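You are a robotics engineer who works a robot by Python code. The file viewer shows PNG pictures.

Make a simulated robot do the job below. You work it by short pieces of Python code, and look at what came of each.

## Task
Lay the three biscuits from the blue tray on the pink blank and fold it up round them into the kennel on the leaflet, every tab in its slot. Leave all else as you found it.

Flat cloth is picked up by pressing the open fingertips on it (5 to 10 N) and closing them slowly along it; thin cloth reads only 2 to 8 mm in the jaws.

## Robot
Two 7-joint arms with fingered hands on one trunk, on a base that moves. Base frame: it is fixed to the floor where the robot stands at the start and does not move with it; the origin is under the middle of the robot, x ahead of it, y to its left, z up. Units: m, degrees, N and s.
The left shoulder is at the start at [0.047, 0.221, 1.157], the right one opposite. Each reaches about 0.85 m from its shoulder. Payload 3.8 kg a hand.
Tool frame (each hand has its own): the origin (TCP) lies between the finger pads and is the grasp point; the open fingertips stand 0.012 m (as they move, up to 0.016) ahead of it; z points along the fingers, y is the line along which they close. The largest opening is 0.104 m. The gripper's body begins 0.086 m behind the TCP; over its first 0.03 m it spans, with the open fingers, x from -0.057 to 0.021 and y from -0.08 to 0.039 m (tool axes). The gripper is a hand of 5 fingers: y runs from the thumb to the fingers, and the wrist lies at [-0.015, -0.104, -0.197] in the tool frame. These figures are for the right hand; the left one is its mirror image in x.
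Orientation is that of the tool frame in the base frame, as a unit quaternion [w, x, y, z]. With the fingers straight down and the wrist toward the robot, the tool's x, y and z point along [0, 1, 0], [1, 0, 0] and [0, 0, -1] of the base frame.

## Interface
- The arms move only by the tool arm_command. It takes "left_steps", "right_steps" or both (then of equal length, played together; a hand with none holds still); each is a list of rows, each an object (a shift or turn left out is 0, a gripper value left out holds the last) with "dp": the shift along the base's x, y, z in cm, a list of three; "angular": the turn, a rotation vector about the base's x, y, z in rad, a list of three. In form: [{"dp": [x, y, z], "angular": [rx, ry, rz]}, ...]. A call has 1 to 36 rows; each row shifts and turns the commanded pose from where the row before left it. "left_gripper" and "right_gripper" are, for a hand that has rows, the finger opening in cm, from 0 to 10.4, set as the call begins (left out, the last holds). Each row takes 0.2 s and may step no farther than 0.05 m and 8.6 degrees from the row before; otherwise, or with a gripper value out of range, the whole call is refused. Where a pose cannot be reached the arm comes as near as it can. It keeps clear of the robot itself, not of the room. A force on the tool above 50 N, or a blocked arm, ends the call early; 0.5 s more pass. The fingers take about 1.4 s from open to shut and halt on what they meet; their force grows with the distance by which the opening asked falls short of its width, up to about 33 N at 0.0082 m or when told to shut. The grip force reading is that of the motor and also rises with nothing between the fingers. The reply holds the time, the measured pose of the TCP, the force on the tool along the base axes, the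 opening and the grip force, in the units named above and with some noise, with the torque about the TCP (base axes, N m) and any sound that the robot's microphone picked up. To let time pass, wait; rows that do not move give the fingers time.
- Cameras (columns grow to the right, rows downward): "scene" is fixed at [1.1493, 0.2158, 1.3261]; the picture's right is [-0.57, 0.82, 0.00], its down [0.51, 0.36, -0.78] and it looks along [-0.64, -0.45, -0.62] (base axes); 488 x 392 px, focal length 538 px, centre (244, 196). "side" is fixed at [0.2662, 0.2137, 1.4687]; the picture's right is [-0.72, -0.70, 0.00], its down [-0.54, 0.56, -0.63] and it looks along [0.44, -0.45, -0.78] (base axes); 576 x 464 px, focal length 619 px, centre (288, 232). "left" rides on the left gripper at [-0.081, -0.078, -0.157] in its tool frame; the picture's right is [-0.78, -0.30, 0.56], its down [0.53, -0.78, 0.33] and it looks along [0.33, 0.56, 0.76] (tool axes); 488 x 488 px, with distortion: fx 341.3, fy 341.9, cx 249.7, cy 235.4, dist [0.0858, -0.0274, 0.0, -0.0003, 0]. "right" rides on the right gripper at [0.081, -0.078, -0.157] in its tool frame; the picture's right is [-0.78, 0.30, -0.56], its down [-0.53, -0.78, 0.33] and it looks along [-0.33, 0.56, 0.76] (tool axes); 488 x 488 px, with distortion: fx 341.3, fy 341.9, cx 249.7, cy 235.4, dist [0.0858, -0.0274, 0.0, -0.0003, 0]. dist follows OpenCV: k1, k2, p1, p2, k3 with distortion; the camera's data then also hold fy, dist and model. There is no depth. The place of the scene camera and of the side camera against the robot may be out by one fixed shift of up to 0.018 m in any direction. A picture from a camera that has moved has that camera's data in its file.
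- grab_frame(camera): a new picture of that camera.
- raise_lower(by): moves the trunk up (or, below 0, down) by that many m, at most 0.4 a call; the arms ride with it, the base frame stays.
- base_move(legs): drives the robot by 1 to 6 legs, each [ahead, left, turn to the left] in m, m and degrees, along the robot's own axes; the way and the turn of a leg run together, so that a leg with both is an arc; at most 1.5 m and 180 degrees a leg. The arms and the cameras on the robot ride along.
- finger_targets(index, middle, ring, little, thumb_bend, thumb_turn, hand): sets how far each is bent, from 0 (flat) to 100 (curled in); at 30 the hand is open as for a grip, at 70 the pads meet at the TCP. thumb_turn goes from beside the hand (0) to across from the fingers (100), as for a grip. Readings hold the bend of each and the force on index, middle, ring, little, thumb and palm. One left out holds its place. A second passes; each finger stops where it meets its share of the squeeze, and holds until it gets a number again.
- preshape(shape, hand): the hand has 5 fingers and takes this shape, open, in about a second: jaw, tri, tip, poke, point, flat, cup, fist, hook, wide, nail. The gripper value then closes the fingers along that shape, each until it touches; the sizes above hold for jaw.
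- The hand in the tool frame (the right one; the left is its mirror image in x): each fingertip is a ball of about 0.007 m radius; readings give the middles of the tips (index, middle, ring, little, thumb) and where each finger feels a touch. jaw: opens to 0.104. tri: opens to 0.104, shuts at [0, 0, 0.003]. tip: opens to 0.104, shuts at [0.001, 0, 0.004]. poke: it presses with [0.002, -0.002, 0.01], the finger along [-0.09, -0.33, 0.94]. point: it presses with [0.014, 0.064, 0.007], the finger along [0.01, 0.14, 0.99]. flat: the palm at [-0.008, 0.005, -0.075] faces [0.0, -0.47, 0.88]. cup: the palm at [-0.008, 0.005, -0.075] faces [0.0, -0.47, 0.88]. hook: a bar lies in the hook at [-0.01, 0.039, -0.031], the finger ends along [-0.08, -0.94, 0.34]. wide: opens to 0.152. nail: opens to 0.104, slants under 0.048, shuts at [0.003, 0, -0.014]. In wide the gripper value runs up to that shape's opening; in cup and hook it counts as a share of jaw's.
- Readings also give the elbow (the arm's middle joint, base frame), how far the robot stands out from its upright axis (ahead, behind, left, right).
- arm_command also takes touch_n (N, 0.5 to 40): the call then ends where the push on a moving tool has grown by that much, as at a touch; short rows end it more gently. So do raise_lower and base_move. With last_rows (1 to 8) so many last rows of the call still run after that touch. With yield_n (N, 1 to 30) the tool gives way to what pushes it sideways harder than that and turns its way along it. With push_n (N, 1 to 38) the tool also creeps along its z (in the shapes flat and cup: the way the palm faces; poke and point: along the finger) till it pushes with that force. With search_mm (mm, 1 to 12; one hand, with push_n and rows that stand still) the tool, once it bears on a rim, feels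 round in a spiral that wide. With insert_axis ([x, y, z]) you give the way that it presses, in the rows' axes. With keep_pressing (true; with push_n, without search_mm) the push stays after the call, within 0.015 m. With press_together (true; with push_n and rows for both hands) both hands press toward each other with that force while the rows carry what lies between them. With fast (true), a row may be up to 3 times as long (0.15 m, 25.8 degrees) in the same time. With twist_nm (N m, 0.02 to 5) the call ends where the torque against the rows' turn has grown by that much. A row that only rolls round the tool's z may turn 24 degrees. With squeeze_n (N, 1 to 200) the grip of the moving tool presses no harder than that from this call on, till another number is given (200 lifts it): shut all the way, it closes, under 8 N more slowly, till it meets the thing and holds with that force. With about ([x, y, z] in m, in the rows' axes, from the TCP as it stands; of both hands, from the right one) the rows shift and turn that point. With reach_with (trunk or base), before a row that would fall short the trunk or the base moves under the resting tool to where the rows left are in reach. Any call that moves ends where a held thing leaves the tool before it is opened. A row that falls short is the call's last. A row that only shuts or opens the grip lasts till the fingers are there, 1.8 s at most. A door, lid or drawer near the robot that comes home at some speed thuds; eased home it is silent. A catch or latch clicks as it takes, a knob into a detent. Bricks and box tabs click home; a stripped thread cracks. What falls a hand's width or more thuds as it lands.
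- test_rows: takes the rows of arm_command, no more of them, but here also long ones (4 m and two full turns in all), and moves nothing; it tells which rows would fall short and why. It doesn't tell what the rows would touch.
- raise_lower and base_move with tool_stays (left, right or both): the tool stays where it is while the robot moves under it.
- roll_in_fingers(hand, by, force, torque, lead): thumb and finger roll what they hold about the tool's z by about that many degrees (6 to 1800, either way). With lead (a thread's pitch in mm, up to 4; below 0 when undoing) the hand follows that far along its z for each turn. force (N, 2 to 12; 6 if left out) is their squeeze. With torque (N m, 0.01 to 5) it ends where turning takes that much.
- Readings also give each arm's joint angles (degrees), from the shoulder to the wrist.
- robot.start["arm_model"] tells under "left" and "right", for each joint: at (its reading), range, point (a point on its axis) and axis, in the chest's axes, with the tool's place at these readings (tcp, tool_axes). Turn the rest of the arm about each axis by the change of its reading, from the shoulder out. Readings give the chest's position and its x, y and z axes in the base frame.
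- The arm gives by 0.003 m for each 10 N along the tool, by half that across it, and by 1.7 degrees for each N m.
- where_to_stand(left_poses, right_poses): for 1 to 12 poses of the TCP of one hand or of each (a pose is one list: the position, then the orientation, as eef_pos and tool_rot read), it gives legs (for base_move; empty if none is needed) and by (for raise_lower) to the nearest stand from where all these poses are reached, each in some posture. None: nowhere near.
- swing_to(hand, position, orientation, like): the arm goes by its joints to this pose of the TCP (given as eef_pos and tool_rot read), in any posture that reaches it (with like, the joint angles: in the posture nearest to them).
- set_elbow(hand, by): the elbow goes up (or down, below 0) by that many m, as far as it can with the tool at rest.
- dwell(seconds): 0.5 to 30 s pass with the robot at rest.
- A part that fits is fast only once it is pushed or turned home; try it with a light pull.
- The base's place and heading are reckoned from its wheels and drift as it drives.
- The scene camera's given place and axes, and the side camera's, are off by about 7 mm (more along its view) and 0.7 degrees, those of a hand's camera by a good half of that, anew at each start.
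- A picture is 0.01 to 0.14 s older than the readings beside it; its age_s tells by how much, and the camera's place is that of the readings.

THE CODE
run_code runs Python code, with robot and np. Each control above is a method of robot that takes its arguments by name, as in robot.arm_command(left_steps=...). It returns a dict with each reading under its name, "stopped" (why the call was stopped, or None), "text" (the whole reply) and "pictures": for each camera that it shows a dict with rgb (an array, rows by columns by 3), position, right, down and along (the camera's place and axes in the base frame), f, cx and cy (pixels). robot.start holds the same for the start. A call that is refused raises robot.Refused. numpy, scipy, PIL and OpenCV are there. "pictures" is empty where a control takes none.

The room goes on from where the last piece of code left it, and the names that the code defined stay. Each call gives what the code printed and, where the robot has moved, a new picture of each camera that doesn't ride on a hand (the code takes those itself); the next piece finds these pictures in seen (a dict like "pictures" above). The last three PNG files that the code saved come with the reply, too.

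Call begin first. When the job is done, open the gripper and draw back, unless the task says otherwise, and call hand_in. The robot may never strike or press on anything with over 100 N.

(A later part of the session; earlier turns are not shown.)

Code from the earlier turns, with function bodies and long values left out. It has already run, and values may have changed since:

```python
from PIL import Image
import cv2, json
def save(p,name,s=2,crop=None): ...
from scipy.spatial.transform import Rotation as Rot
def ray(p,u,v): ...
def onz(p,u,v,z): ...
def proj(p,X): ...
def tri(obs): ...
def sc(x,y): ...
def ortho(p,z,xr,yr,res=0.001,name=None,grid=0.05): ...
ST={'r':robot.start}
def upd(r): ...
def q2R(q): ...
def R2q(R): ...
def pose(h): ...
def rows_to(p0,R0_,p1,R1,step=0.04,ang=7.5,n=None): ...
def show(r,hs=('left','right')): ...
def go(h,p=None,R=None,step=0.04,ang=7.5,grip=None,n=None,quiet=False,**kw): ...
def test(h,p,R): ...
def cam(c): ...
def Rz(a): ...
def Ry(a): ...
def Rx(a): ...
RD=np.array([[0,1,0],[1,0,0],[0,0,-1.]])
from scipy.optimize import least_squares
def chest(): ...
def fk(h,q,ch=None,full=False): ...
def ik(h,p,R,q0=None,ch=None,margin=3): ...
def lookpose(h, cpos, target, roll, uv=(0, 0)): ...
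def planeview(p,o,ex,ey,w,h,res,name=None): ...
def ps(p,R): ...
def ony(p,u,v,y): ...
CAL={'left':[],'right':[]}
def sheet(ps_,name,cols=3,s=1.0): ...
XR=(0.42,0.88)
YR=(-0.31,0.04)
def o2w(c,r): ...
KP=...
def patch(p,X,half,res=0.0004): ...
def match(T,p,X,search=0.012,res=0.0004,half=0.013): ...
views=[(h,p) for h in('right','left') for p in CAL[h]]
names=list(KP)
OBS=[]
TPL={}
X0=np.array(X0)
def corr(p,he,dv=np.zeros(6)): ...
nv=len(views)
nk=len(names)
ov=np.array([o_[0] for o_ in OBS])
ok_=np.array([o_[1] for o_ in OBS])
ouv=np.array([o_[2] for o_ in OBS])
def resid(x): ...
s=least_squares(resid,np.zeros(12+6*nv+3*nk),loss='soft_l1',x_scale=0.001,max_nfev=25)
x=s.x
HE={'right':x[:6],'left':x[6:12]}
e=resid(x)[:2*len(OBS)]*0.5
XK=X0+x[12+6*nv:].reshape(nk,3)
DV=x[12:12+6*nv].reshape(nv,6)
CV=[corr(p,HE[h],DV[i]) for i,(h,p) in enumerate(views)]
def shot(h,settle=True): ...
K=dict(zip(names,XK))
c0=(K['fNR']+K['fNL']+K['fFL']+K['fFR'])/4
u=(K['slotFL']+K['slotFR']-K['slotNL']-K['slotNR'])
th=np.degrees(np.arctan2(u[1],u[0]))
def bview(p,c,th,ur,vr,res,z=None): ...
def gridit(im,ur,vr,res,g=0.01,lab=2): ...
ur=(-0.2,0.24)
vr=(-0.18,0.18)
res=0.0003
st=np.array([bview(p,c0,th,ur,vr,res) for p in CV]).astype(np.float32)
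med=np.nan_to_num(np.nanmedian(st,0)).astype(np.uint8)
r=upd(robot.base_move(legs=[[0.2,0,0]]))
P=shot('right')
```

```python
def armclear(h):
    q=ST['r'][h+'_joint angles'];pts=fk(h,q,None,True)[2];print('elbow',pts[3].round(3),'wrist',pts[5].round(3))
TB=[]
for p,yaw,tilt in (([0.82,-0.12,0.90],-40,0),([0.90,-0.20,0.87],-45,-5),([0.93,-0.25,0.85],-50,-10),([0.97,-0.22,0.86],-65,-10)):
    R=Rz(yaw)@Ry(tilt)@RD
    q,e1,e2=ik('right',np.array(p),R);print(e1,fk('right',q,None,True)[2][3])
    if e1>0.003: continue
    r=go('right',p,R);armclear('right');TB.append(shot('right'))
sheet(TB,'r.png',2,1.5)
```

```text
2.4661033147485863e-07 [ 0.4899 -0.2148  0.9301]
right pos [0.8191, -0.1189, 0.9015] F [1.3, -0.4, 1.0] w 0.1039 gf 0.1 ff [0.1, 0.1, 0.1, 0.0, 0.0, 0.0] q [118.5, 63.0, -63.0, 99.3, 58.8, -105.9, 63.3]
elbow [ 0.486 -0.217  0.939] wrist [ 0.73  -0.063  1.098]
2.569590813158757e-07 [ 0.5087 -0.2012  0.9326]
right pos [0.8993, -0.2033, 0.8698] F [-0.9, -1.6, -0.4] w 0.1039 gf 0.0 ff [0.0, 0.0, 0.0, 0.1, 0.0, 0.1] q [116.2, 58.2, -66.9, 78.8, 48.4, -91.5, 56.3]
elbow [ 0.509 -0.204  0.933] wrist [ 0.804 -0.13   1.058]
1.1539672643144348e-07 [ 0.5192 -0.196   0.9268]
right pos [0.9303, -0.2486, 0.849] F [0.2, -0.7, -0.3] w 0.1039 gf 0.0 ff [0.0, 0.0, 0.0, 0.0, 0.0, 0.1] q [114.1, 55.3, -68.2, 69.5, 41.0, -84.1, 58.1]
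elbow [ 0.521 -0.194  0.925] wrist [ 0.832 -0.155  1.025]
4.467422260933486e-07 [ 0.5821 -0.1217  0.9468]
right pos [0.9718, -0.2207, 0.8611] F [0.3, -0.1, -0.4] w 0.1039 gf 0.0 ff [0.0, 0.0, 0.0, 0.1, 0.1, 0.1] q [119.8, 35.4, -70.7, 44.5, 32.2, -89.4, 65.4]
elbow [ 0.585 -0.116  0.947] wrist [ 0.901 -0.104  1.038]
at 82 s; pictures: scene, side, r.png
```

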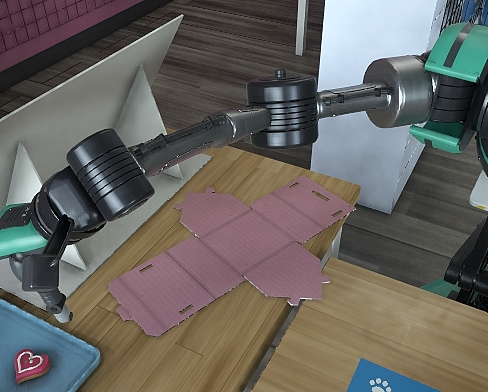

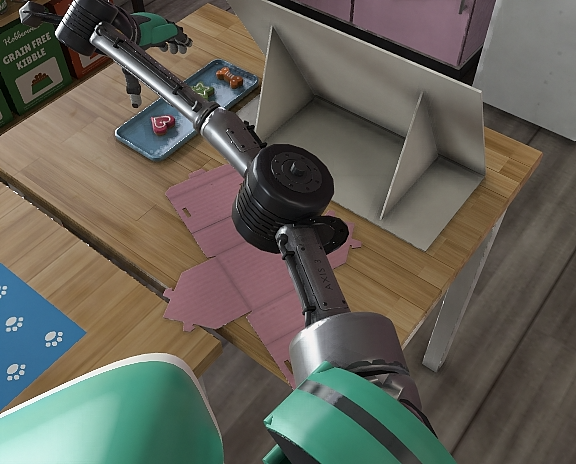

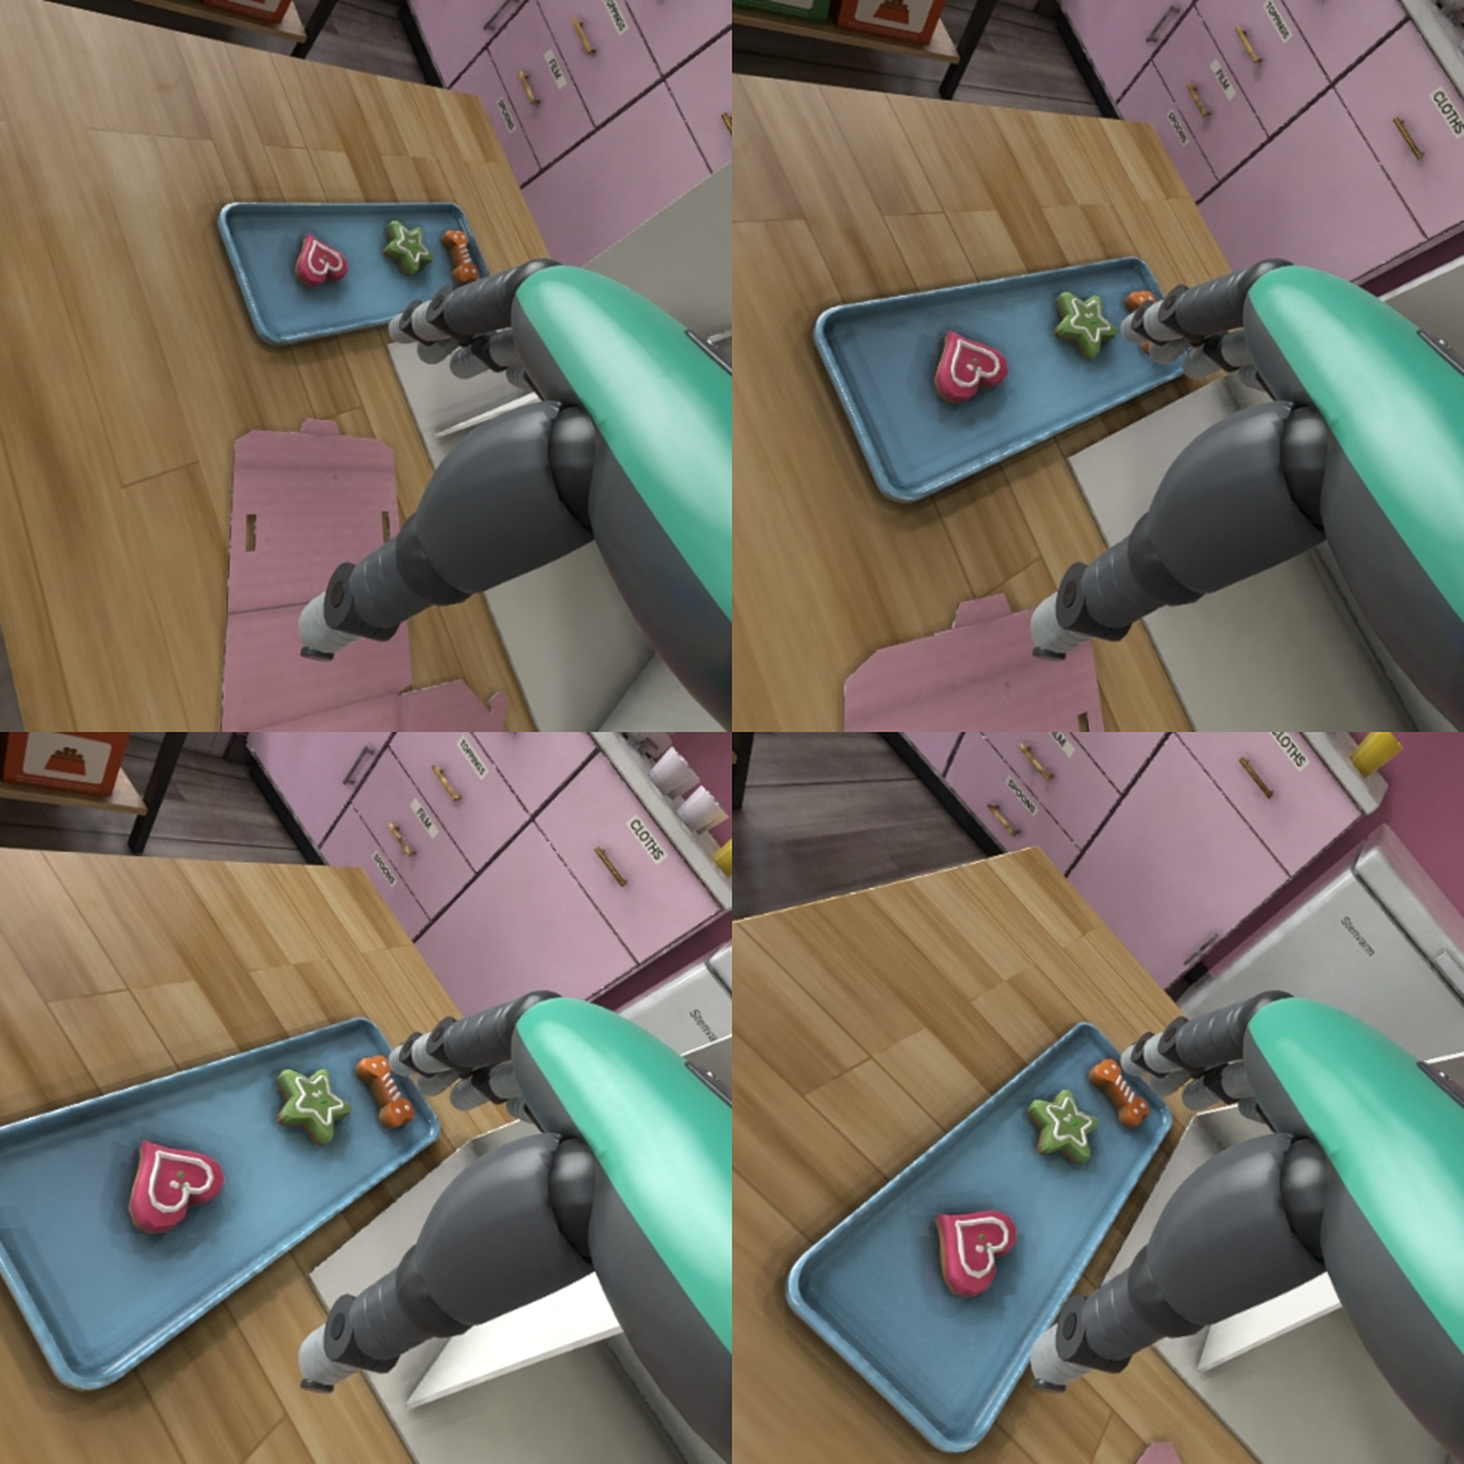

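```python
def sweep(ps_,c,half,zs,res=0.0005):
    out=[]
    for z in zs:
        ims=[ortho(p,z,(c[0]-half,c[0]+half),(c[1]-half,c[1]+half),res,None,0).astype(float) for p in ps_]
        ims=[(i-i.mean((0,1)))/i.std() for i in ims]
        m=np.mean(ims,0);out.append(np.mean([(i-m)**2 for i in ims]))
    k=int(np.argmin(out));return zs[k],out[k]
zs=np.arange(0.735,0.78,0.001)
print(sweep(TB,(0.985,-0.217),0.014,zs),sweep(TB,(1.003,-0.315),0.014,zs),sweep([TB[0],TB[2],TB[3]],(0.998,-0.385),0.012,zs))
ims=[ortho(p,0.757,(0.90,1.08),(-0.45,-0.13),0.0004,None,0.02) for p in (TB[2],TB[3],TB[0])]
Image.fromarray(np.vstack(ims)).save('o1.png')
for nm in ['slotFL','cFL','cFR','tabF']:
  for p in TB[:2]:
    Y,s_=match(TPL[nm],p,K[nm],search=0.02,half=0.013 if nm not in('slotN','tabF') else 0.02)
    if Y is not None: print(nm,Y-K[nm],s_)
```

```text
(np.float64(0.76), np.float64(0.15567319950314762)) (np.float64(0.759), np.float64(0.17881583700201475)) (np.float64(0.735), np.float64(0.021855403440474912))
slotFL [-0.0026 -0.0073  0.    ] 0.9728862643241882
cFL [-0.0022 -0.0072  0.    ] 0.9942556023597717
cFL [-0.0018 -0.0058  0.    ] 0.9892163872718811
cFR [-0.0028 -0.0079  0.    ] 0.9970337748527527
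tabF [-0.0024 -0.0075  0.    ] 0.9924128651618958
tabF [-0.0019 -0.0067  0.    ] 0.9854407906532288
at 82 s; pictures: o1.png
```

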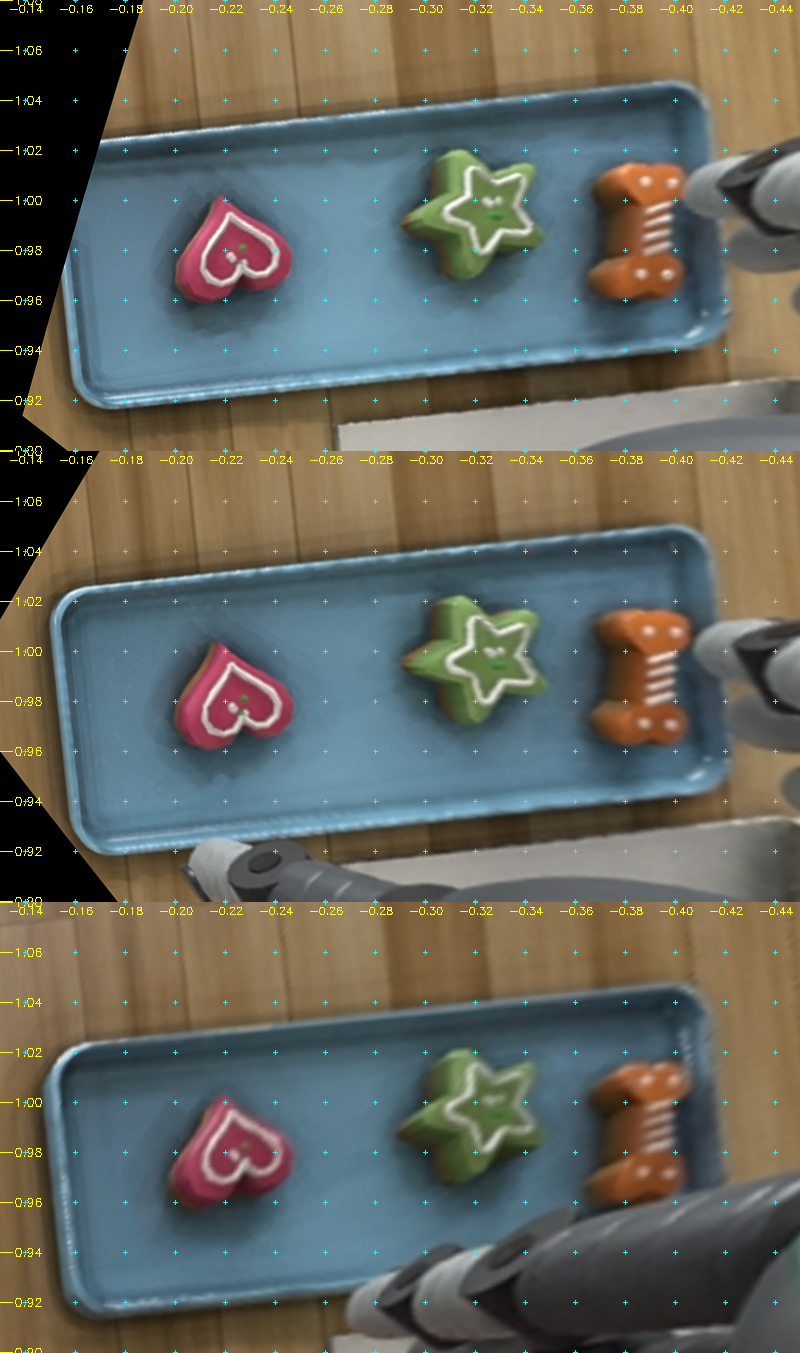

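```python
r=go('right',[0.85,-0.12,0.88],Rz(-50)@RD)
def grip(h,w,n=4,**kw):
    return upd(robot.arm_command(**{h+'_steps':[{'dp':[0,0,0]}]*n,h+'_gripper':w},**kw))
SH={};ims=[]
for sh in ('tri','tip','nail'):
    r=upd(robot.preshape(shape=sh,hand='right'))
    for w in (7,4.5,3,1.5,0.3):
        r=grip('right',w,5);print(sh,w,r['right_grip_width'],r['right_bend'],np.array(r['right_fingertips']).round(3).tolist())
        SH[sh,w]=(r['right_bend'],r['right_fingertips'])
        if w in(4.5,1.5): ims.append(cam('right'))
sheet(ims,'r.png',3,1)
```

```text
right pos [0.8479, -0.1191, 0.8804] F [0.2, 0.7, 0.1] w 0.1039 gf 0.1 ff [0.0, 0.0, 0.1, 0.1, 0.0, 0.1] q [118.6, 56.7, -66.0, 92.0, 53.2, -108.4, 71.0]
tri 7 0.0691 [43.0, 43.0, 95.0, 96.0, 44.0, 99.0] [[0.009, 0.042, 0.003], [-0.009, 0.042, 0.004], [-0.025, -0.007, -0.055], [-0.036, -0.008, -0.061], [-0.0, -0.043, 0.003]]
tri 4.5 0.0444 [53.0, 53.0, 95.0, 96.0, 53.0, 100.0] [[0.008, 0.029, 0.004], [-0.009, 0.03, 0.004], [-0.025, -0.007, -0.056], [-0.037, -0.008, -0.062], [0.0, -0.031, 0.003]]
tri 3 0.0293 [58.0, 58.0, 95.0, 96.0, 59.0, 100.0] [[0.009, 0.022, 0.003], [-0.009, 0.022, 0.003], [-0.025, -0.007, -0.054], [-0.037, -0.008, -0.062], [0.0, -0.024, 0.002]]
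tri 1.5 0.0128 [64.0, 64.0, 95.0, 96.0, 66.0, 100.0] [[0.009, 0.014, 0.004], [-0.009, 0.014, 0.004], [-0.025, -0.007, -0.054], [-0.037, -0.008, -0.062], [-0.0, -0.015, 0.003]]
tri 0.3 0.002 [68.0, 69.0, 95.0, 96.0, 69.0, 100.0] [[0.009, 0.009, 0.004], [-0.009, 0.008, 0.004], [-0.025, -0.007, -0.054], [-0.036, -0.009, -0.062], [0.0, -0.01, 0.003]]
tip 7 0.0682 [43.0, 93.0, 95.0, 96.0, 44.0, 100.0] [[0.0, 0.042, 0.004], [-0.009, -0.004, -0.047], [-0.025, -0.007, -0.054], [-0.036, -0.009, -0.062], [-0.001, -0.043, 0.002]]
tip 4.5 0.046 [52.0, 93.0, 95.0, 96.0, 51.0, 100.0] [[0.0, 0.03, 0.004], [-0.009, -0.004, -0.047], [-0.025, -0.007, -0.054], [-0.037, -0.008, -0.061], [0.0, -0.031, 0.003]]
tip 3 0.0292 [58.0, 93.0, 95.0, 96.0, 59.0, 100.0] [[-0.0, 0.022, 0.004], [-0.009, -0.004, -0.047], [-0.025, -0.007, -0.054], [-0.037, -0.008, -0.062], [0.0, -0.023, 0.003]]
tip 1.5 0.0164 [65.0, 93.0, 95.0, 96.0, 64.0, 100.0] [[0.001, 0.014, 0.004], [-0.009, -0.004, -0.047], [-0.025, -0.007, -0.054], [-0.036, -0.008, -0.062], [0.0, -0.015, 0.003]]
tip 0.3 0.0016 [68.0, 93.0, 95.0, 96.0, 70.0, 100.0] [[0.001, 0.009, 0.004], [-0.009, -0.004, -0.047], [-0.025, -0.007, -0.054], [-0.037, -0.008, -0.062], [-0.0, -0.009, 0.004]]
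nail 7 0.0707 [43.0, 93.0, 95.0, 96.0, 45.0, 100.0] [[-0.0, 0.042, 0.003], [-0.009, -0.004, -0.047], [-0.025, -0.007, -0.054], [-0.037, -0.008, -0.062], [-0.0, -0.043, 0.002]]
nail 4.5 0.0438 [62.0, 93.0, 95.0, 96.0, 40.0, 100.0] [[0.001, 0.029, -0.014], [-0.009, -0.004, -0.047], [-0.025, -0.007, -0.055], [-0.036, -0.008, -0.062], [0.001, -0.03, -0.015]]
nail 3 0.0298 [70.0, 93.0, 95.0, 96.0, 50.0, 100.0] [[0.002, 0.022, -0.014], [-0.009, -0.004, -0.047], [-0.025, -0.007, -0.055], [-0.036, -0.008, -0.062], [0.002, -0.023, -0.015]]
nail 1.5 0.0151 [73.0, 93.0, 95.0, 96.0, 50.0, 100.0] [[0.003, 0.016, -0.014], [-0.009, -0.004, -0.047], [-0.025, -0.007, -0.055], [-0.036, -0.008, -0.062], [0.003, -0.015, -0.015]]
nail 0.3 0.0037 [75.0, 93.0, 95.0, 96.0, 50.0, 100.0] [[0.004, 0.009, -0.014], [-0.009, -0.004, -0.047], [-0.025, -0.007, -0.055], [-0.036, -0.008, -0.062], [0.003, -0.01, -0.014]]
at 114 s; pictures: scene, side, r.png
```

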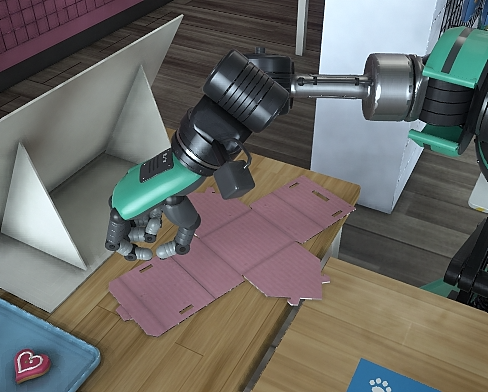

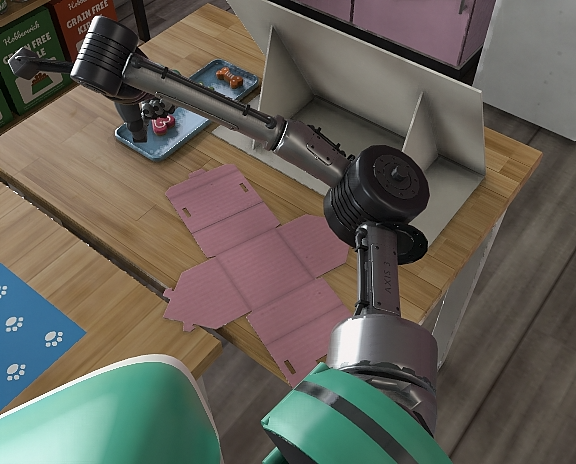

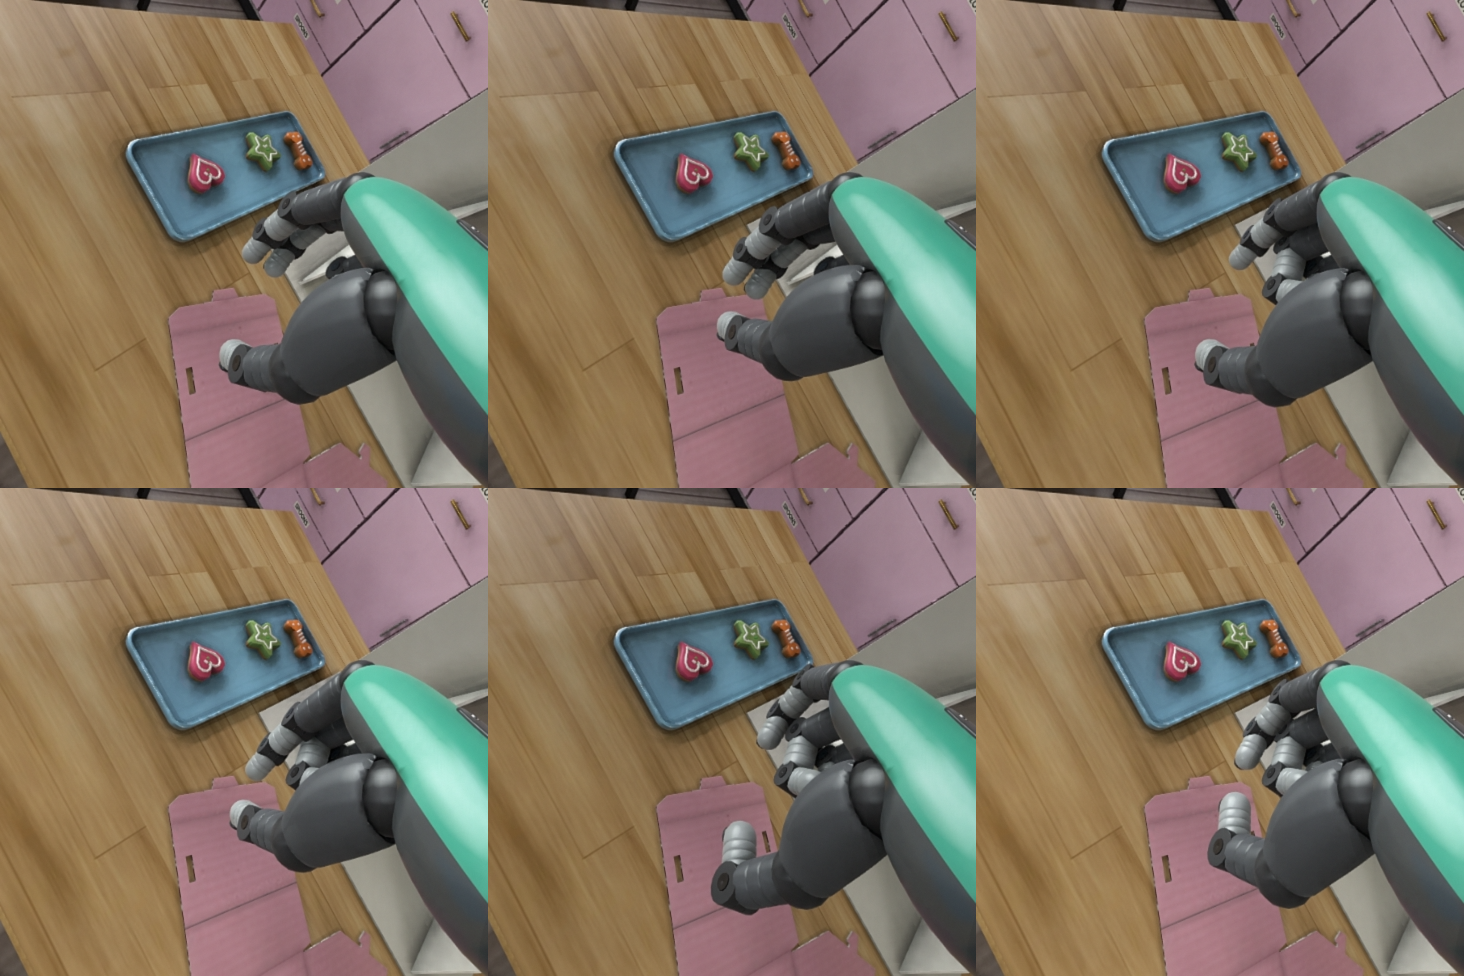

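```python
BC=np.array([c0[0]-0.002,c0[1]-0.007,0.7403]);BT=th
def B(u,v,z=0): return BC+Rz(BT)@np.array([u,v,z])/1000
def chk(h,p,R,q0=None,name=''):
    q,e1,e2=ik(h,np.array(p),R,q0,margin=1);pts=fk(h,q,None,True)[2]
    print(name,'err %.3f %.1f'%(e1,e2),q.round(0),'elbow',pts[3].round(2),'wrist',pts[5].round(2));return q
chk('right',[0.9785,-0.222,0.755],Rz(-32)@RD,name='heart')
chk('right',[0.9785,-0.222,0.755],Rz(-32)@Ry(-8)@RD,name='heart')
chk('right',[0.999,-0.327,0.755],Rz(-51)@Ry(-10)@RD,name='star')
chk('right',[0.988,-0.39,0.755],Rz(-70)@Rx(20)@Ry(-10)@RD,name='bone')
chk('right',[0.988,-0.39,0.755],Rz(-70)@Rx(-20)@Ry(-10)@RD,name='bone')
for yaw in (-15,-45,-75,-105):
    chk('right',B(-29,-16,12),Rz(yaw)@RD,name='place%d'%yaw)
    chk('right',B(-29,-16,80),Rz(yaw)@RD,name='  up')
```

```text
heart err 0.000 0.0 [110.  45. -68.  48.  54. -69.  35.] elbow [ 0.56 -0.16  0.9 ] wrist [ 0.88 -0.18  0.95]
heart err 0.000 0.0 [107.  52. -70.  61.  49. -64.  45.] elbow [ 0.53 -0.18  0.89] wrist [ 0.86 -0.17  0.94]
star err 0.003 0.3 [115.  30. -59.  11.  33. -54.  39.] elbow [ 0.6  -0.09  0.92] wrist [ 0.9  -0.23  0.93]
bone err 0.003 0.3 [112.  35. -53.  11.  29. -49.  62.] elbow [ 0.58 -0.12  0.91] wrist [ 0.87 -0.28  0.91]
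bone err 0.058 7.6 [114.  29. -67.  11.  19. -68.  50.] elbow [ 0.6  -0.09  0.92] wrist [ 0.9  -0.22  0.92]
place-15 err 0.009 1.2 [ 82. 131. -58. 143.  83. -46.  44.] elbow [ 0.2  -0.21  1.03] wrist [ 0.51 -0.14  0.95]
  up err 0.000 0.0 [132. 118. -78. 142.  83. -82.  38.] elbow [ 0.22 -0.24  0.89] wrist [ 0.51 -0.13  1.02]
place-45 err 0.018 2.5 [ 61. 127. -36. 143.  75. -63.  87.] elbow [ 0.26 -0.21  1.06] wrist [ 0.55 -0.1   0.96]
  up err 0.005 0.7 [ 92. 115. -45. 143.  79. -88.  77.] elbow [ 0.25 -0.24  0.98] wrist [ 0.53 -0.09  1.02]
place-75 err 0.002 0.2 [ 106.   98.  -72.  143.   63. -111.  113.] elbow [ 0.32 -0.26  0.93] wrist [ 0.57 -0.05  0.95]
  up err 0.000 0.0 [  73.  100.  -26.  140.   76. -114.  110.] elbow [ 0.32 -0.26  0.96] wrist [ 0.57 -0.05  1.02]
place-105 err 0.000 0.0 [  21.  110.    6.  133.   86. -109.  147.] elbow [ 0.37 -0.24  1.02] wrist [ 0.62 -0.04  0.95]
  up err 0.000 0.0 [  30.  117.    8.  130.   96. -111.  141.] elbow [ 0.35 -0.23  1.06] wrist [ 0.62 -0.04  1.02]
at 114 s; pictures: none, as the robot has not moved
```

```python
r=upd(robot.preshape(shape='tri',hand='right'))
Rg=Rz(-32)@Ry(-3)@RD
r=go('right',[0.93,-0.19,0.84],Rg,grip=5.6)
r=go('right',[0.9785,-0.222,0.785],Rg,step=0.02);armclear('right')
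def tips(h):
    p,R=pose(h);return p+np.array(ST['r'][h+'_fingertips'])@R.T
P=shot('right');print(tips('right'))
def mark(p,pts,name,s=3,crop=None,lines=()):
    im=np.asarray(p['rgb']).astype(np.uint8);x0=y0=0
    if crop: x0,y0,x1,y1=crop;im=im[y0:y1,x0:x1]
    im=cv2.resize(im,None,fx=s,fy=s,interpolation=cv2.INTER_CUBIC)
    f=lambda X:tuple(int(round(t)) for t in (proj(p,X)-[x0,y0]+0.5)*s-0.5)
    for X in pts: cv2.drawMarker(im,f(X),(0,255,255),cv2.MARKER_CROSS,10,1)
    for ln in lines:
        for a,b in zip(ln[:-1],ln[1:]): cv2.line(im,f(a),f(b),(0,255,255),1,cv2.LINE_AA)
    if name: Image.fromarray(im).save(name)
    return im
T=tips('right');T2=T[[0,1,4]].copy();T2[:,2]=0.751
mark(P,list(T)+list(T2),'r.png',4,(120,180,380,440));
im=ortho(P,0.759,(0.93,1.03),(-0.27,-0.17),0.0002,None,0.01)
for t in T2: cv2.circle(im,(int((-0.17-t[1])/0.0002),int((1.03-t[0])/0.0002)),37,(0,255,0),1)
Image.fromarray(im).save('o1.png')
```

```text
right pos [0.9301, -0.1912, 0.8401] F [0.5, 0.2, -0.3] w 0.0562 gf 0.1 ff [0.0, 0.1, 0.0, 0.0, 0.1, 0.0] q [113.6, 55.7, -65.1, 72.6, 53.3, -82.0, 43.4]
right pos [0.9785, -0.2218, 0.7839] F [-0.5, -0.7, -0.5] w 0.0559 gf 0.0 ff [0.1, 0.0, 0.0, 0.0, 0.0, 0.0] q [112.0, 47.4, -68.1, 53.3, 52.8, -70.3, 36.9]
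elbow [ 0.55  -0.165  0.909] wrist [ 0.872 -0.173  0.975]
[[ 1.0117 -0.2335  0.782 ]
 [ 1.0021 -0.2488  0.7819]
 [ 0.9566 -0.2371  0.8396]
 [ 0.9498 -0.2471  0.8453]
 [ 0.9476 -0.2028  0.7791]]
at 118 s; pictures: scene, side, r.png, o1.png
```

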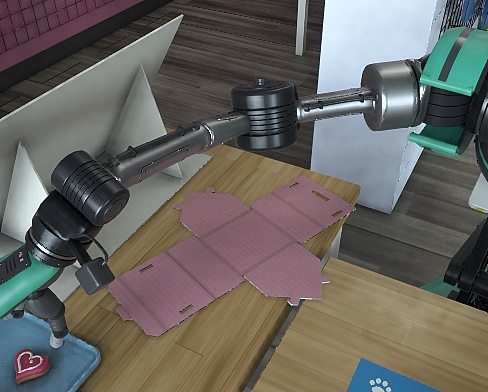

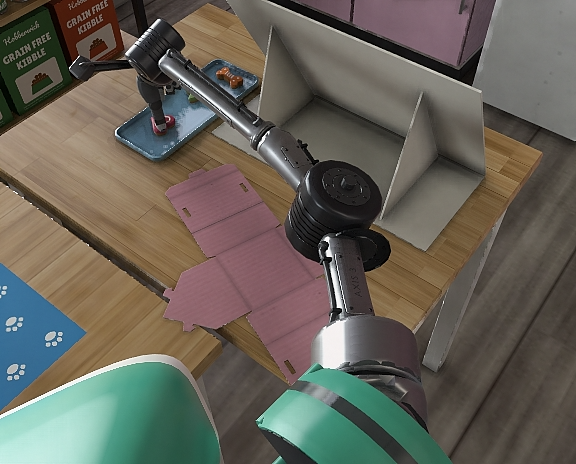

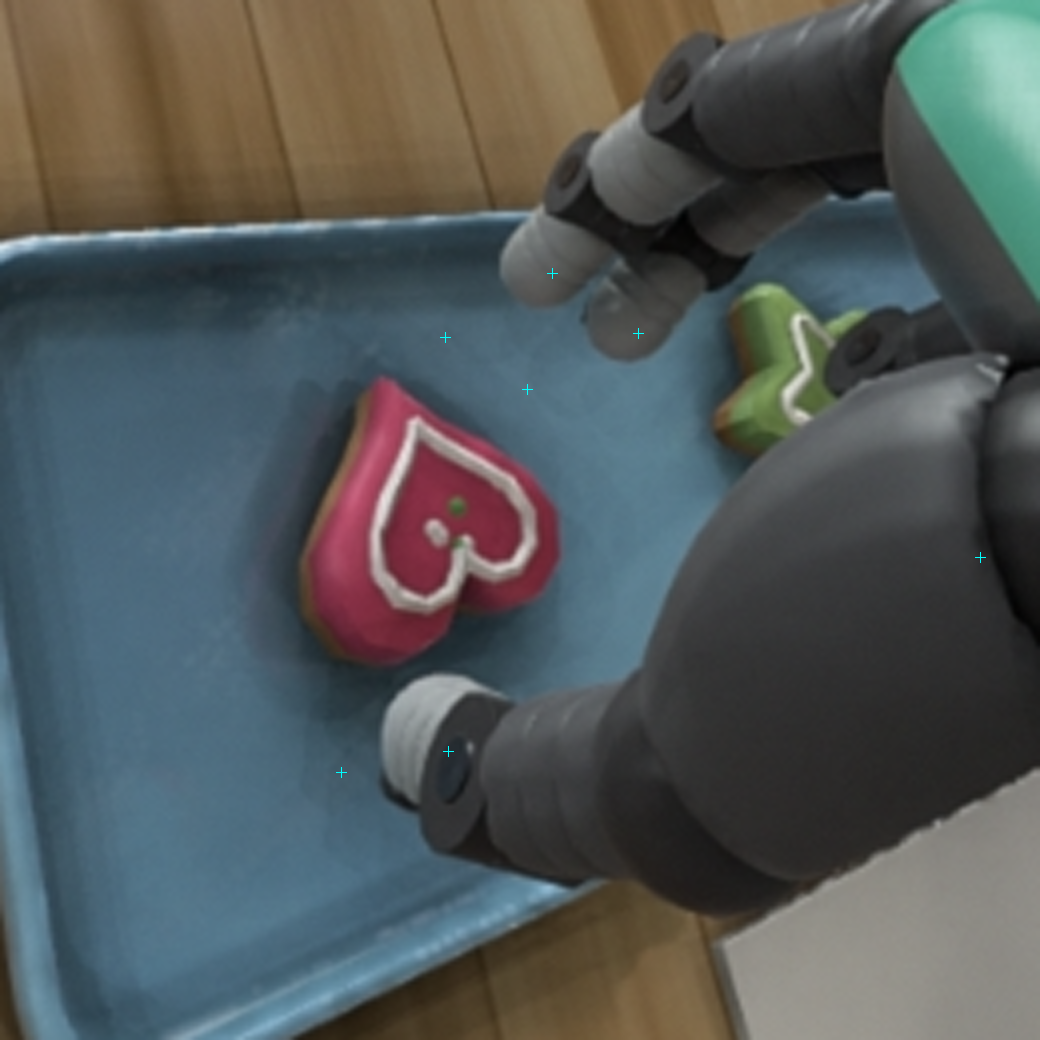

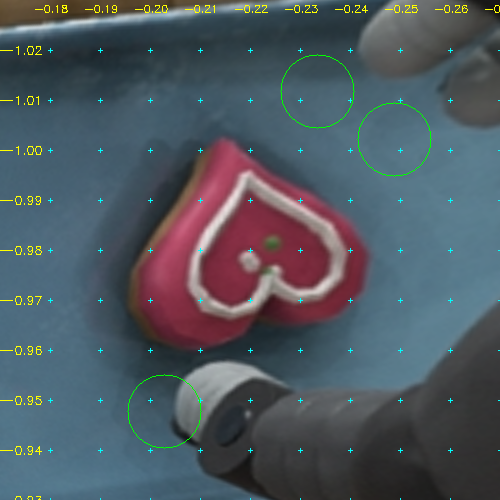

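```python
Rg=Rz(-32)@RD
r=go('right',[0.980,-0.2205,0.77],Rg,step=0.01)
r=go('right',[0.980,-0.2205,0.748],Rg,step=0.003,touch_n=2.0)
print(tips('right'),r['text'][-300:])
p,_=pose('right')
r=go('right',[0.980,-0.2205,p[2]+0.002],Rg)
r=grip('right',0,8,squeeze_n=6);show(r,['right']);print(tips('right'))
P=shot('right');mark(P,[],'r.png',3,(120,180,380,440));
```

```text
right pos [0.9804, -0.2202, 0.7704] F [0.2, 0.3, -0.6] w 0.0559 gf 0.2 ff [0.0, 0.0, 0.0, 0.0, 0.0, 0.0] q [111.8, 44.7, -67.6, 48.1, 54.3, -70.3, 34.5]
STOPPED: stopped in row 7 (right hand): the force on the tool changed by as much as was asked; the commanded pose now lies on the row's line, as far along as the tool got
right pos [0.9799, -0.2188, 0.7566] F [-0.1, 0.7, 0.0] w 0.0557 gf 0.0 ff [0.1, 0.0, 0.1, 0.0, 0.0, 0.1] q [110.3, 44.7, -67.5, 48.3, 53.7, -69.5, 35.0]
[[ 1.0133 -0.2303  0.7529]
 [ 1.0036 -0.2456  0.7528]
 [ 0.9609 -0.2352  0.8128]
 [ 0.9543 -0.2453  0.8186]
 [ 0.9492 -0.1994  0.7536]] 6, 0.536]
chest position: [0.2968, 0.2531, 0.9324]
chest axes: [[0.8951, -0.0012, -0.4459], [0.0013, 1.0, 0.0], [0.4459, -0.0006, 0.8951]]
stopped in row 7 (right hand): the force on the tool changed by as much as was asked; the commanded pose now lies on the row's line, as far along as the tool got
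right pos [0.9823, -0.2214, 0.7589] F [0.0, -0.2, -0.1] w 0.0557 gf 0.0 ff [0.1, 0.1, 0.0, 0.0, 0.0, 0.1] q [110.5, 44.5, -67.2, 47.4, 53.9, -69.4, 34.7]
right pos [0.9824, -0.2214, 0.7588] F [0.0, -0.7, 0.3] w 0.034 gf 5.7 ff [3.1, 2.4, 0.0, 0.1, 5.3, 0.1] q [110.5, 44.5, -67.2, 47.4, 53.9, -69.4, 34.7]
[[ 1.0072 -0.2261  0.7548]
 [ 0.9965 -0.2397  0.7553]
 [ 0.9656 -0.2402  0.8227]
 [ 0.9581 -0.2496  0.8287]
 [ 0.9598 -0.2077  0.7553]]
at 125 s; pictures: scene, side, r.png
```

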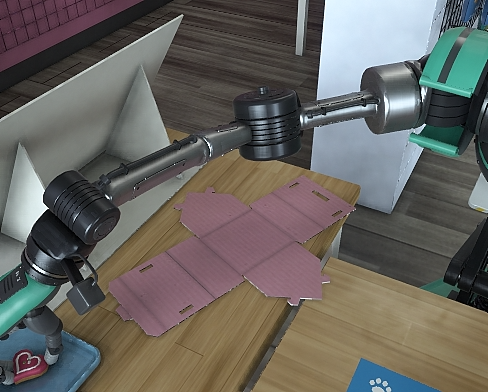

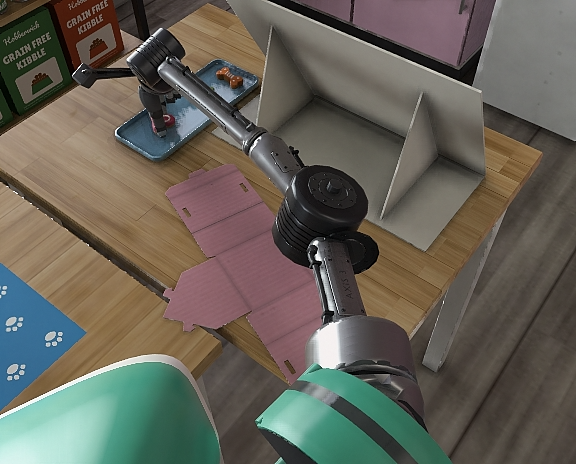

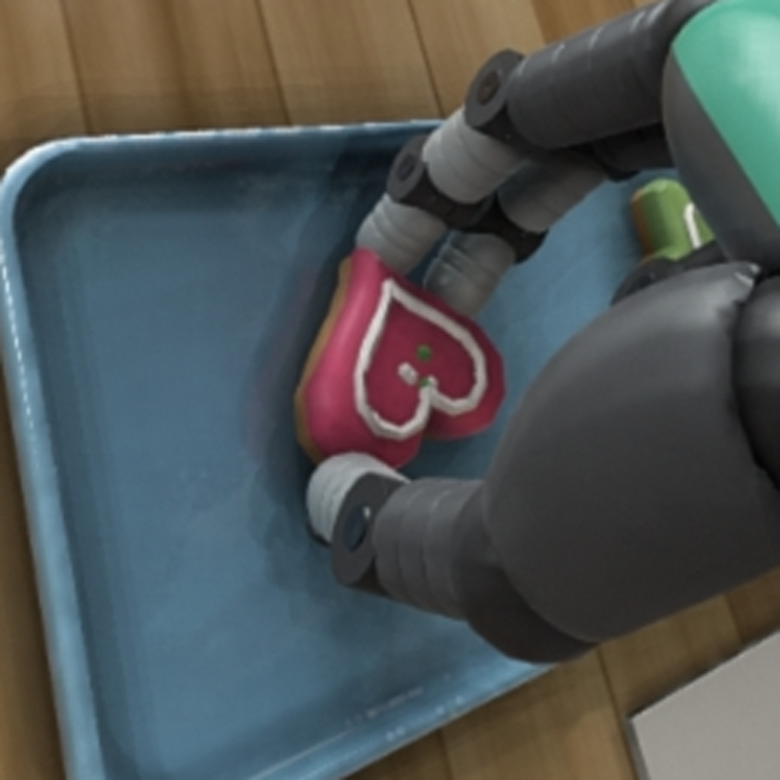

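```python
def rel(h,d,n=None,step=0.02,quiet=False,**kw):
    d=np.array(d,float)
    if n is None:n=int(max(1,np.ceil(np.linalg.norm(d)/step)))
    r=upd(robot.arm_command(**{h+'_steps':[{'dp':[float(t) for t in d/n*100]}]*n},**kw))
    if not quiet: show(r,(h,))
    return r
r=rel('right',[0,0,0.015],n=4)
P=shot('right');mark(P,[],'r.png',3,(120,180,380,440));show(ST['r'],['right'])
```

```text
right pos [0.9809, -0.2219, 0.7743] F [0.5, 0.3, 0.8] w 0.034 gf 5.9 ff [3.1, 2.4, 0.1, 0.0, 5.5, 0.0] q [112.1, 44.1, -66.7, 46.8, 53.8, -70.9, 33.7]
right pos [0.9809, -0.2218, 0.774] F [-1.0, 0.1, 0.4] w 0.034 gf 6.1 ff [3.2, 2.4, 0.0, 0.0, 5.4, 0.0] q [112.0, 44.0, -66.7, 46.8, 53.8, -70.9, 33.8]
at 126 s; pictures: scene, side, r.png
```

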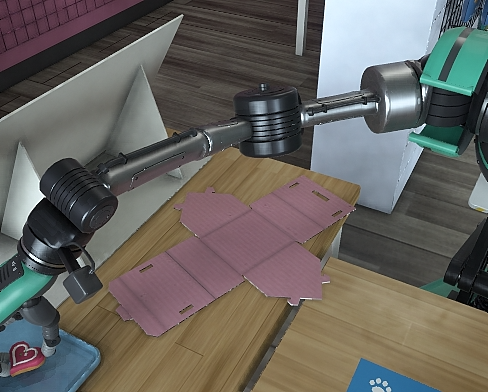

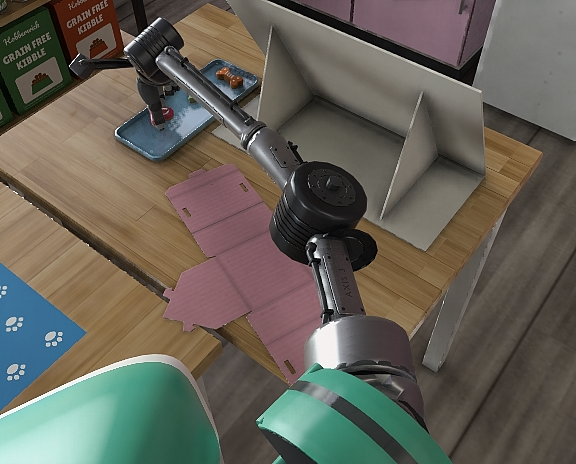

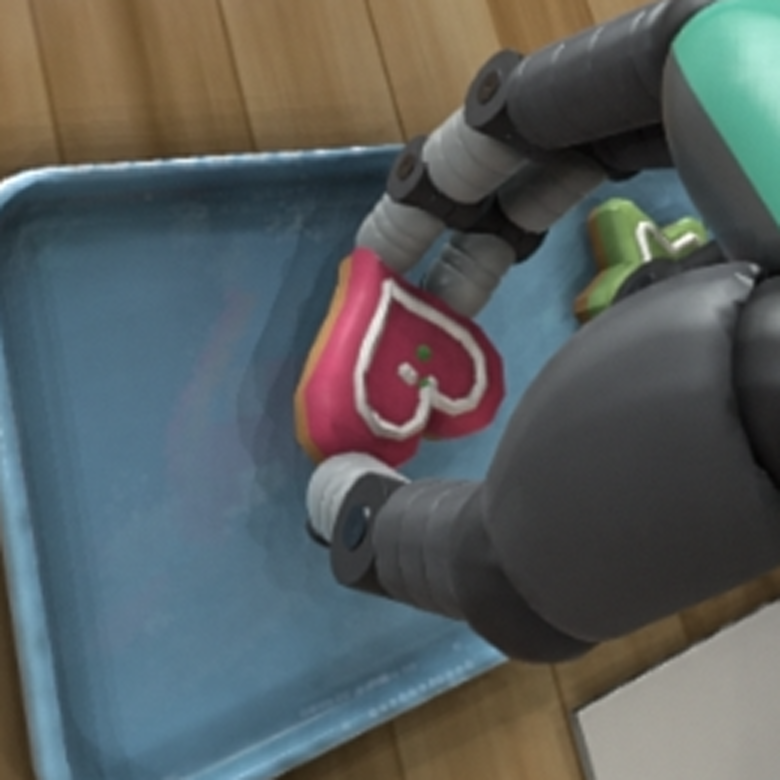

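```python
KB={nm:Rz(th).T@(K[nm]-c0) for nm in names}
def locate_flat(ps_,use=None,search=0.02,verbose=True):
    global BC,BT
    A=[];Y_=[]
    for nm in (use or names):
        half=0.013 if nm not in('slotN','tabF') else 0.02
        X=BC+Rz(BT)@KB[nm]
        T=TPL[nm]
        if abs(BT-th)>2:
            M=cv2.getRotationMatrix2D(((T.shape[1]-1)/2,(T.shape[0]-1)/2),BT-th,1);T=cv2.warpAffine(T,M,T.shape[::-1],borderMode=cv2.BORDER_REPLICATE)
        for p in ps_:
            Y,s_=match(T,p,X,search=search,half=half)
            if Y is not None and s_>0.9: A.append(KB[nm]);Y_.append(Y)
    A=np.array(A);Y_=np.array(Y_)
    f=lambda x:((np.array([x[0],x[1],0])+A@Rz(x[2]).T-Y_)[:,:2]).ravel()*1000
    s=least_squares(f,[BC[0],BC[1],BT],loss='cauchy',f_scale=1.0,x_scale=[.001,.001,.5])
    BC=np.array([s.x[0],s.x[1],BC[2]]);BT=s.x[2]
    if verbose: print('blank',BC,round(BT,2),'n',len(A),'med res mm',np.median(abs(f(s.x))).round(2))
r=rel('right',[0,0,0.025],n=3)
r=go('right',[0.85,-0.16,0.80],Rz(-32)@RD,step=0.02)
r=upd(robot.base_move(legs=[[-0.13,0,0]]));show(r,['right']);print(r['robot x, y, heading'])
r=go('right',B(-29,-16,60),Rz(-20)@RD,step=0.015);armclear('right')
P=shot('right');locate_flat([P]);mark(P,[B(u,v) for u in(-55,55) for v in (-50,50)],'r.png',2);
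```

```text
right pos [0.9814, -0.2213, 0.7987] F [-0.1, -0.3, -0.4] w 0.034 gf 6.0 ff [3.3, 2.0, 0.1, 0.1, 5.1, 0.0] q [114.6, 42.9, -66.0, 45.0, 53.4, -73.1, 32.2]
right pos [0.8507, -0.1585, 0.7975] F [1.1, 0.1, -0.7] w 0.0332 gf 5.6 ff [2.9, 2.8, 0.1, 0.1, 5.6, 0.0] q [105.4, 69.5, -63.5, 97.8, 57.1, -86.2, 55.9]
right pos [0.7223, -0.1609, 0.7984] F [0.5, 0.2, -0.4] w 0.0329 gf 6.2 ff [3.0, 2.1, 0.0, 0.0, 5.1, 0.1] q [105.4, 69.6, -63.5, 97.7, 57.3, -86.2, 55.7]
[0.0744, 0.2501, -0.2]
right pos [0.6094, -0.1464, 0.8009] F [-0.1, 0.2, 0.6] w 0.0329 gf 6.2 ff [2.9, 2.1, 0.0, 0.2, 5.0, 0.0] q [100.7, 93.9, -59.8, 123.4, 70.5, -77.4, 51.0]
elbow [ 0.214 -0.262  0.928] wrist [ 0.505 -0.125  0.998]
blank [ 0.6432 -0.1381  0.7403] -15.07 n 10 med res mm 0.69
at 134 s; pictures: scene, side, r.png
```

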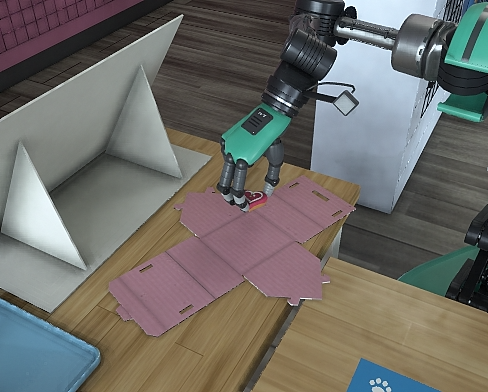

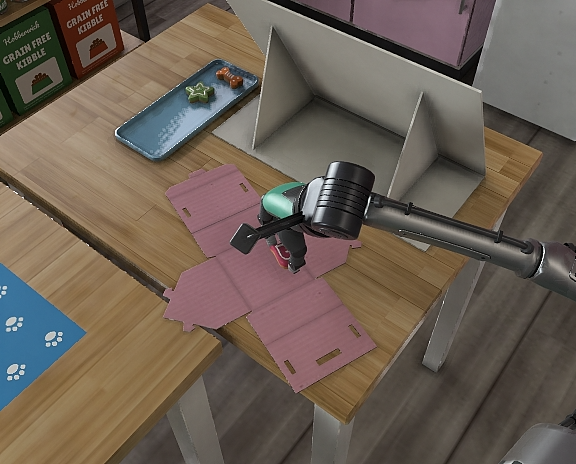

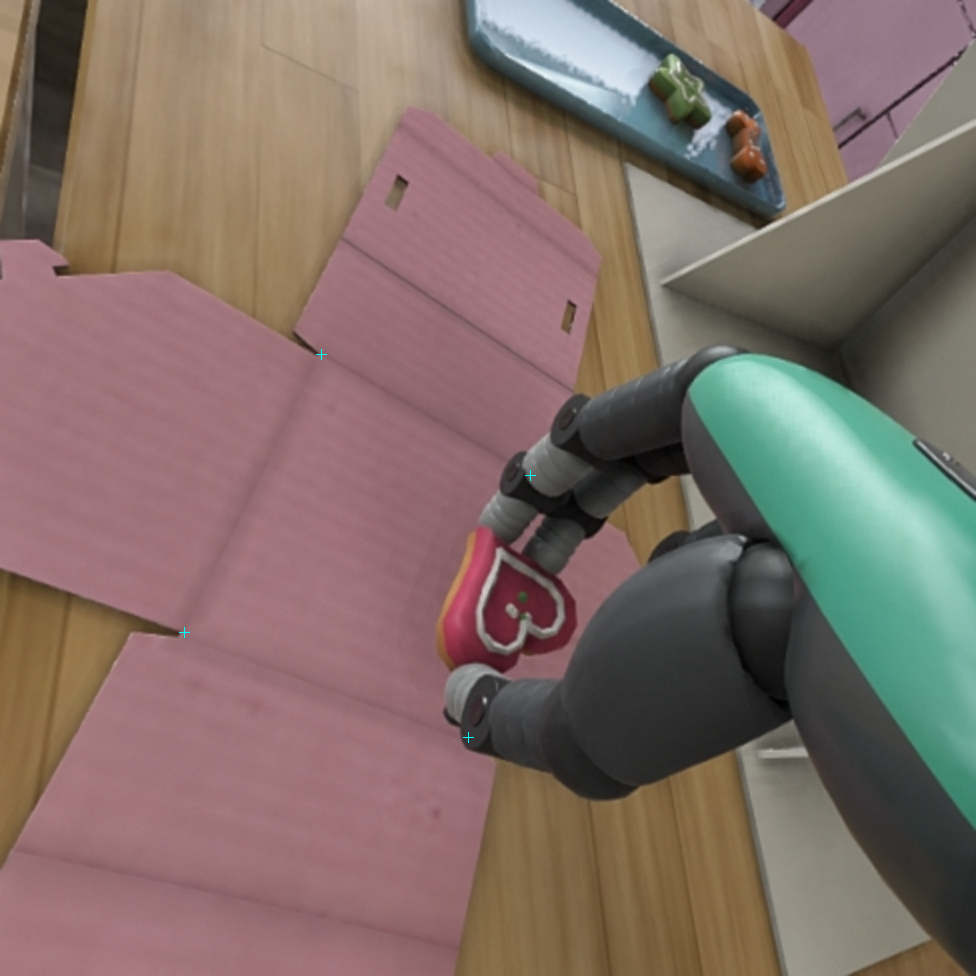

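```python
Rp=Rz(-18)@RD
r=go('right',B(-29,-12,28),Rp,step=0.01)
r=rel('right',[0,0,-0.018],n=9,touch_n=1.5);print(tips('right'))
r=grip('right',4.4,5);show(r,['right'])
r=rel('right',[0,0,0.06],n=6)
P=shot('right');locate_flat([P]);mark(P,[B(u,v) for u in(-55,55) for v in (-50,50)],'r.png',2);
```

```text
right pos [0.6123, -0.1421, 0.7694] F [0.0, -0.5, -0.9] w 0.0329 gf 6.1 ff [2.8, 2.2, 0.0, 0.0, 5.0, 0.0] q [97.3, 94.7, -62.6, 124.5, 67.4, -71.6, 51.4]
STOPPED: stopped in row 9 (right hand): the force on the tool changed by as much as was asked; the commanded pose now lies on the row's line, as far along as the tool got
right pos [0.6135, -0.142, 0.7544] F [0.4, 0.7, -0.1] w 0.0333 gf 5.7 ff [3.1, 2.3, 0.0, 0.0, 5.2, 0.0] q [95.8, 94.9, -63.5, 124.8, 65.9, -69.7, 52.5]
[[ 0.6379 -0.142   0.7511]
 [ 0.6318 -0.1577  0.7505]
 [ 0.6017 -0.1637  0.8193]
 [ 0.5967 -0.1747  0.8246]
 [ 0.589  -0.1339  0.7512]]
right pos [0.6135, -0.1421, 0.7544] F [-0.3, -0.1, 0.0] w 0.0441 gf 0.1 ff [0.0, 0.1, 0.0, 0.1, 0.0, 0.0] q [95.8, 94.9, -63.5, 124.8, 65.9, -69.7, 52.5]
right pos [0.6118, -0.1419, 0.8149] F [0.7, -0.8, -0.3] w 0.0441 gf 0.1 ff [0.1, 0.0, 0.0, 0.1, 0.0, 0.0] q [99.9, 92.4, -56.5, 122.3, 71.9, -79.0, 48.3]
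blank [ 0.6441 -0.1361  0.7403] -14.84 n 12 med res mm 0.25
at 141 s; pictures: scene, side, r.png
```

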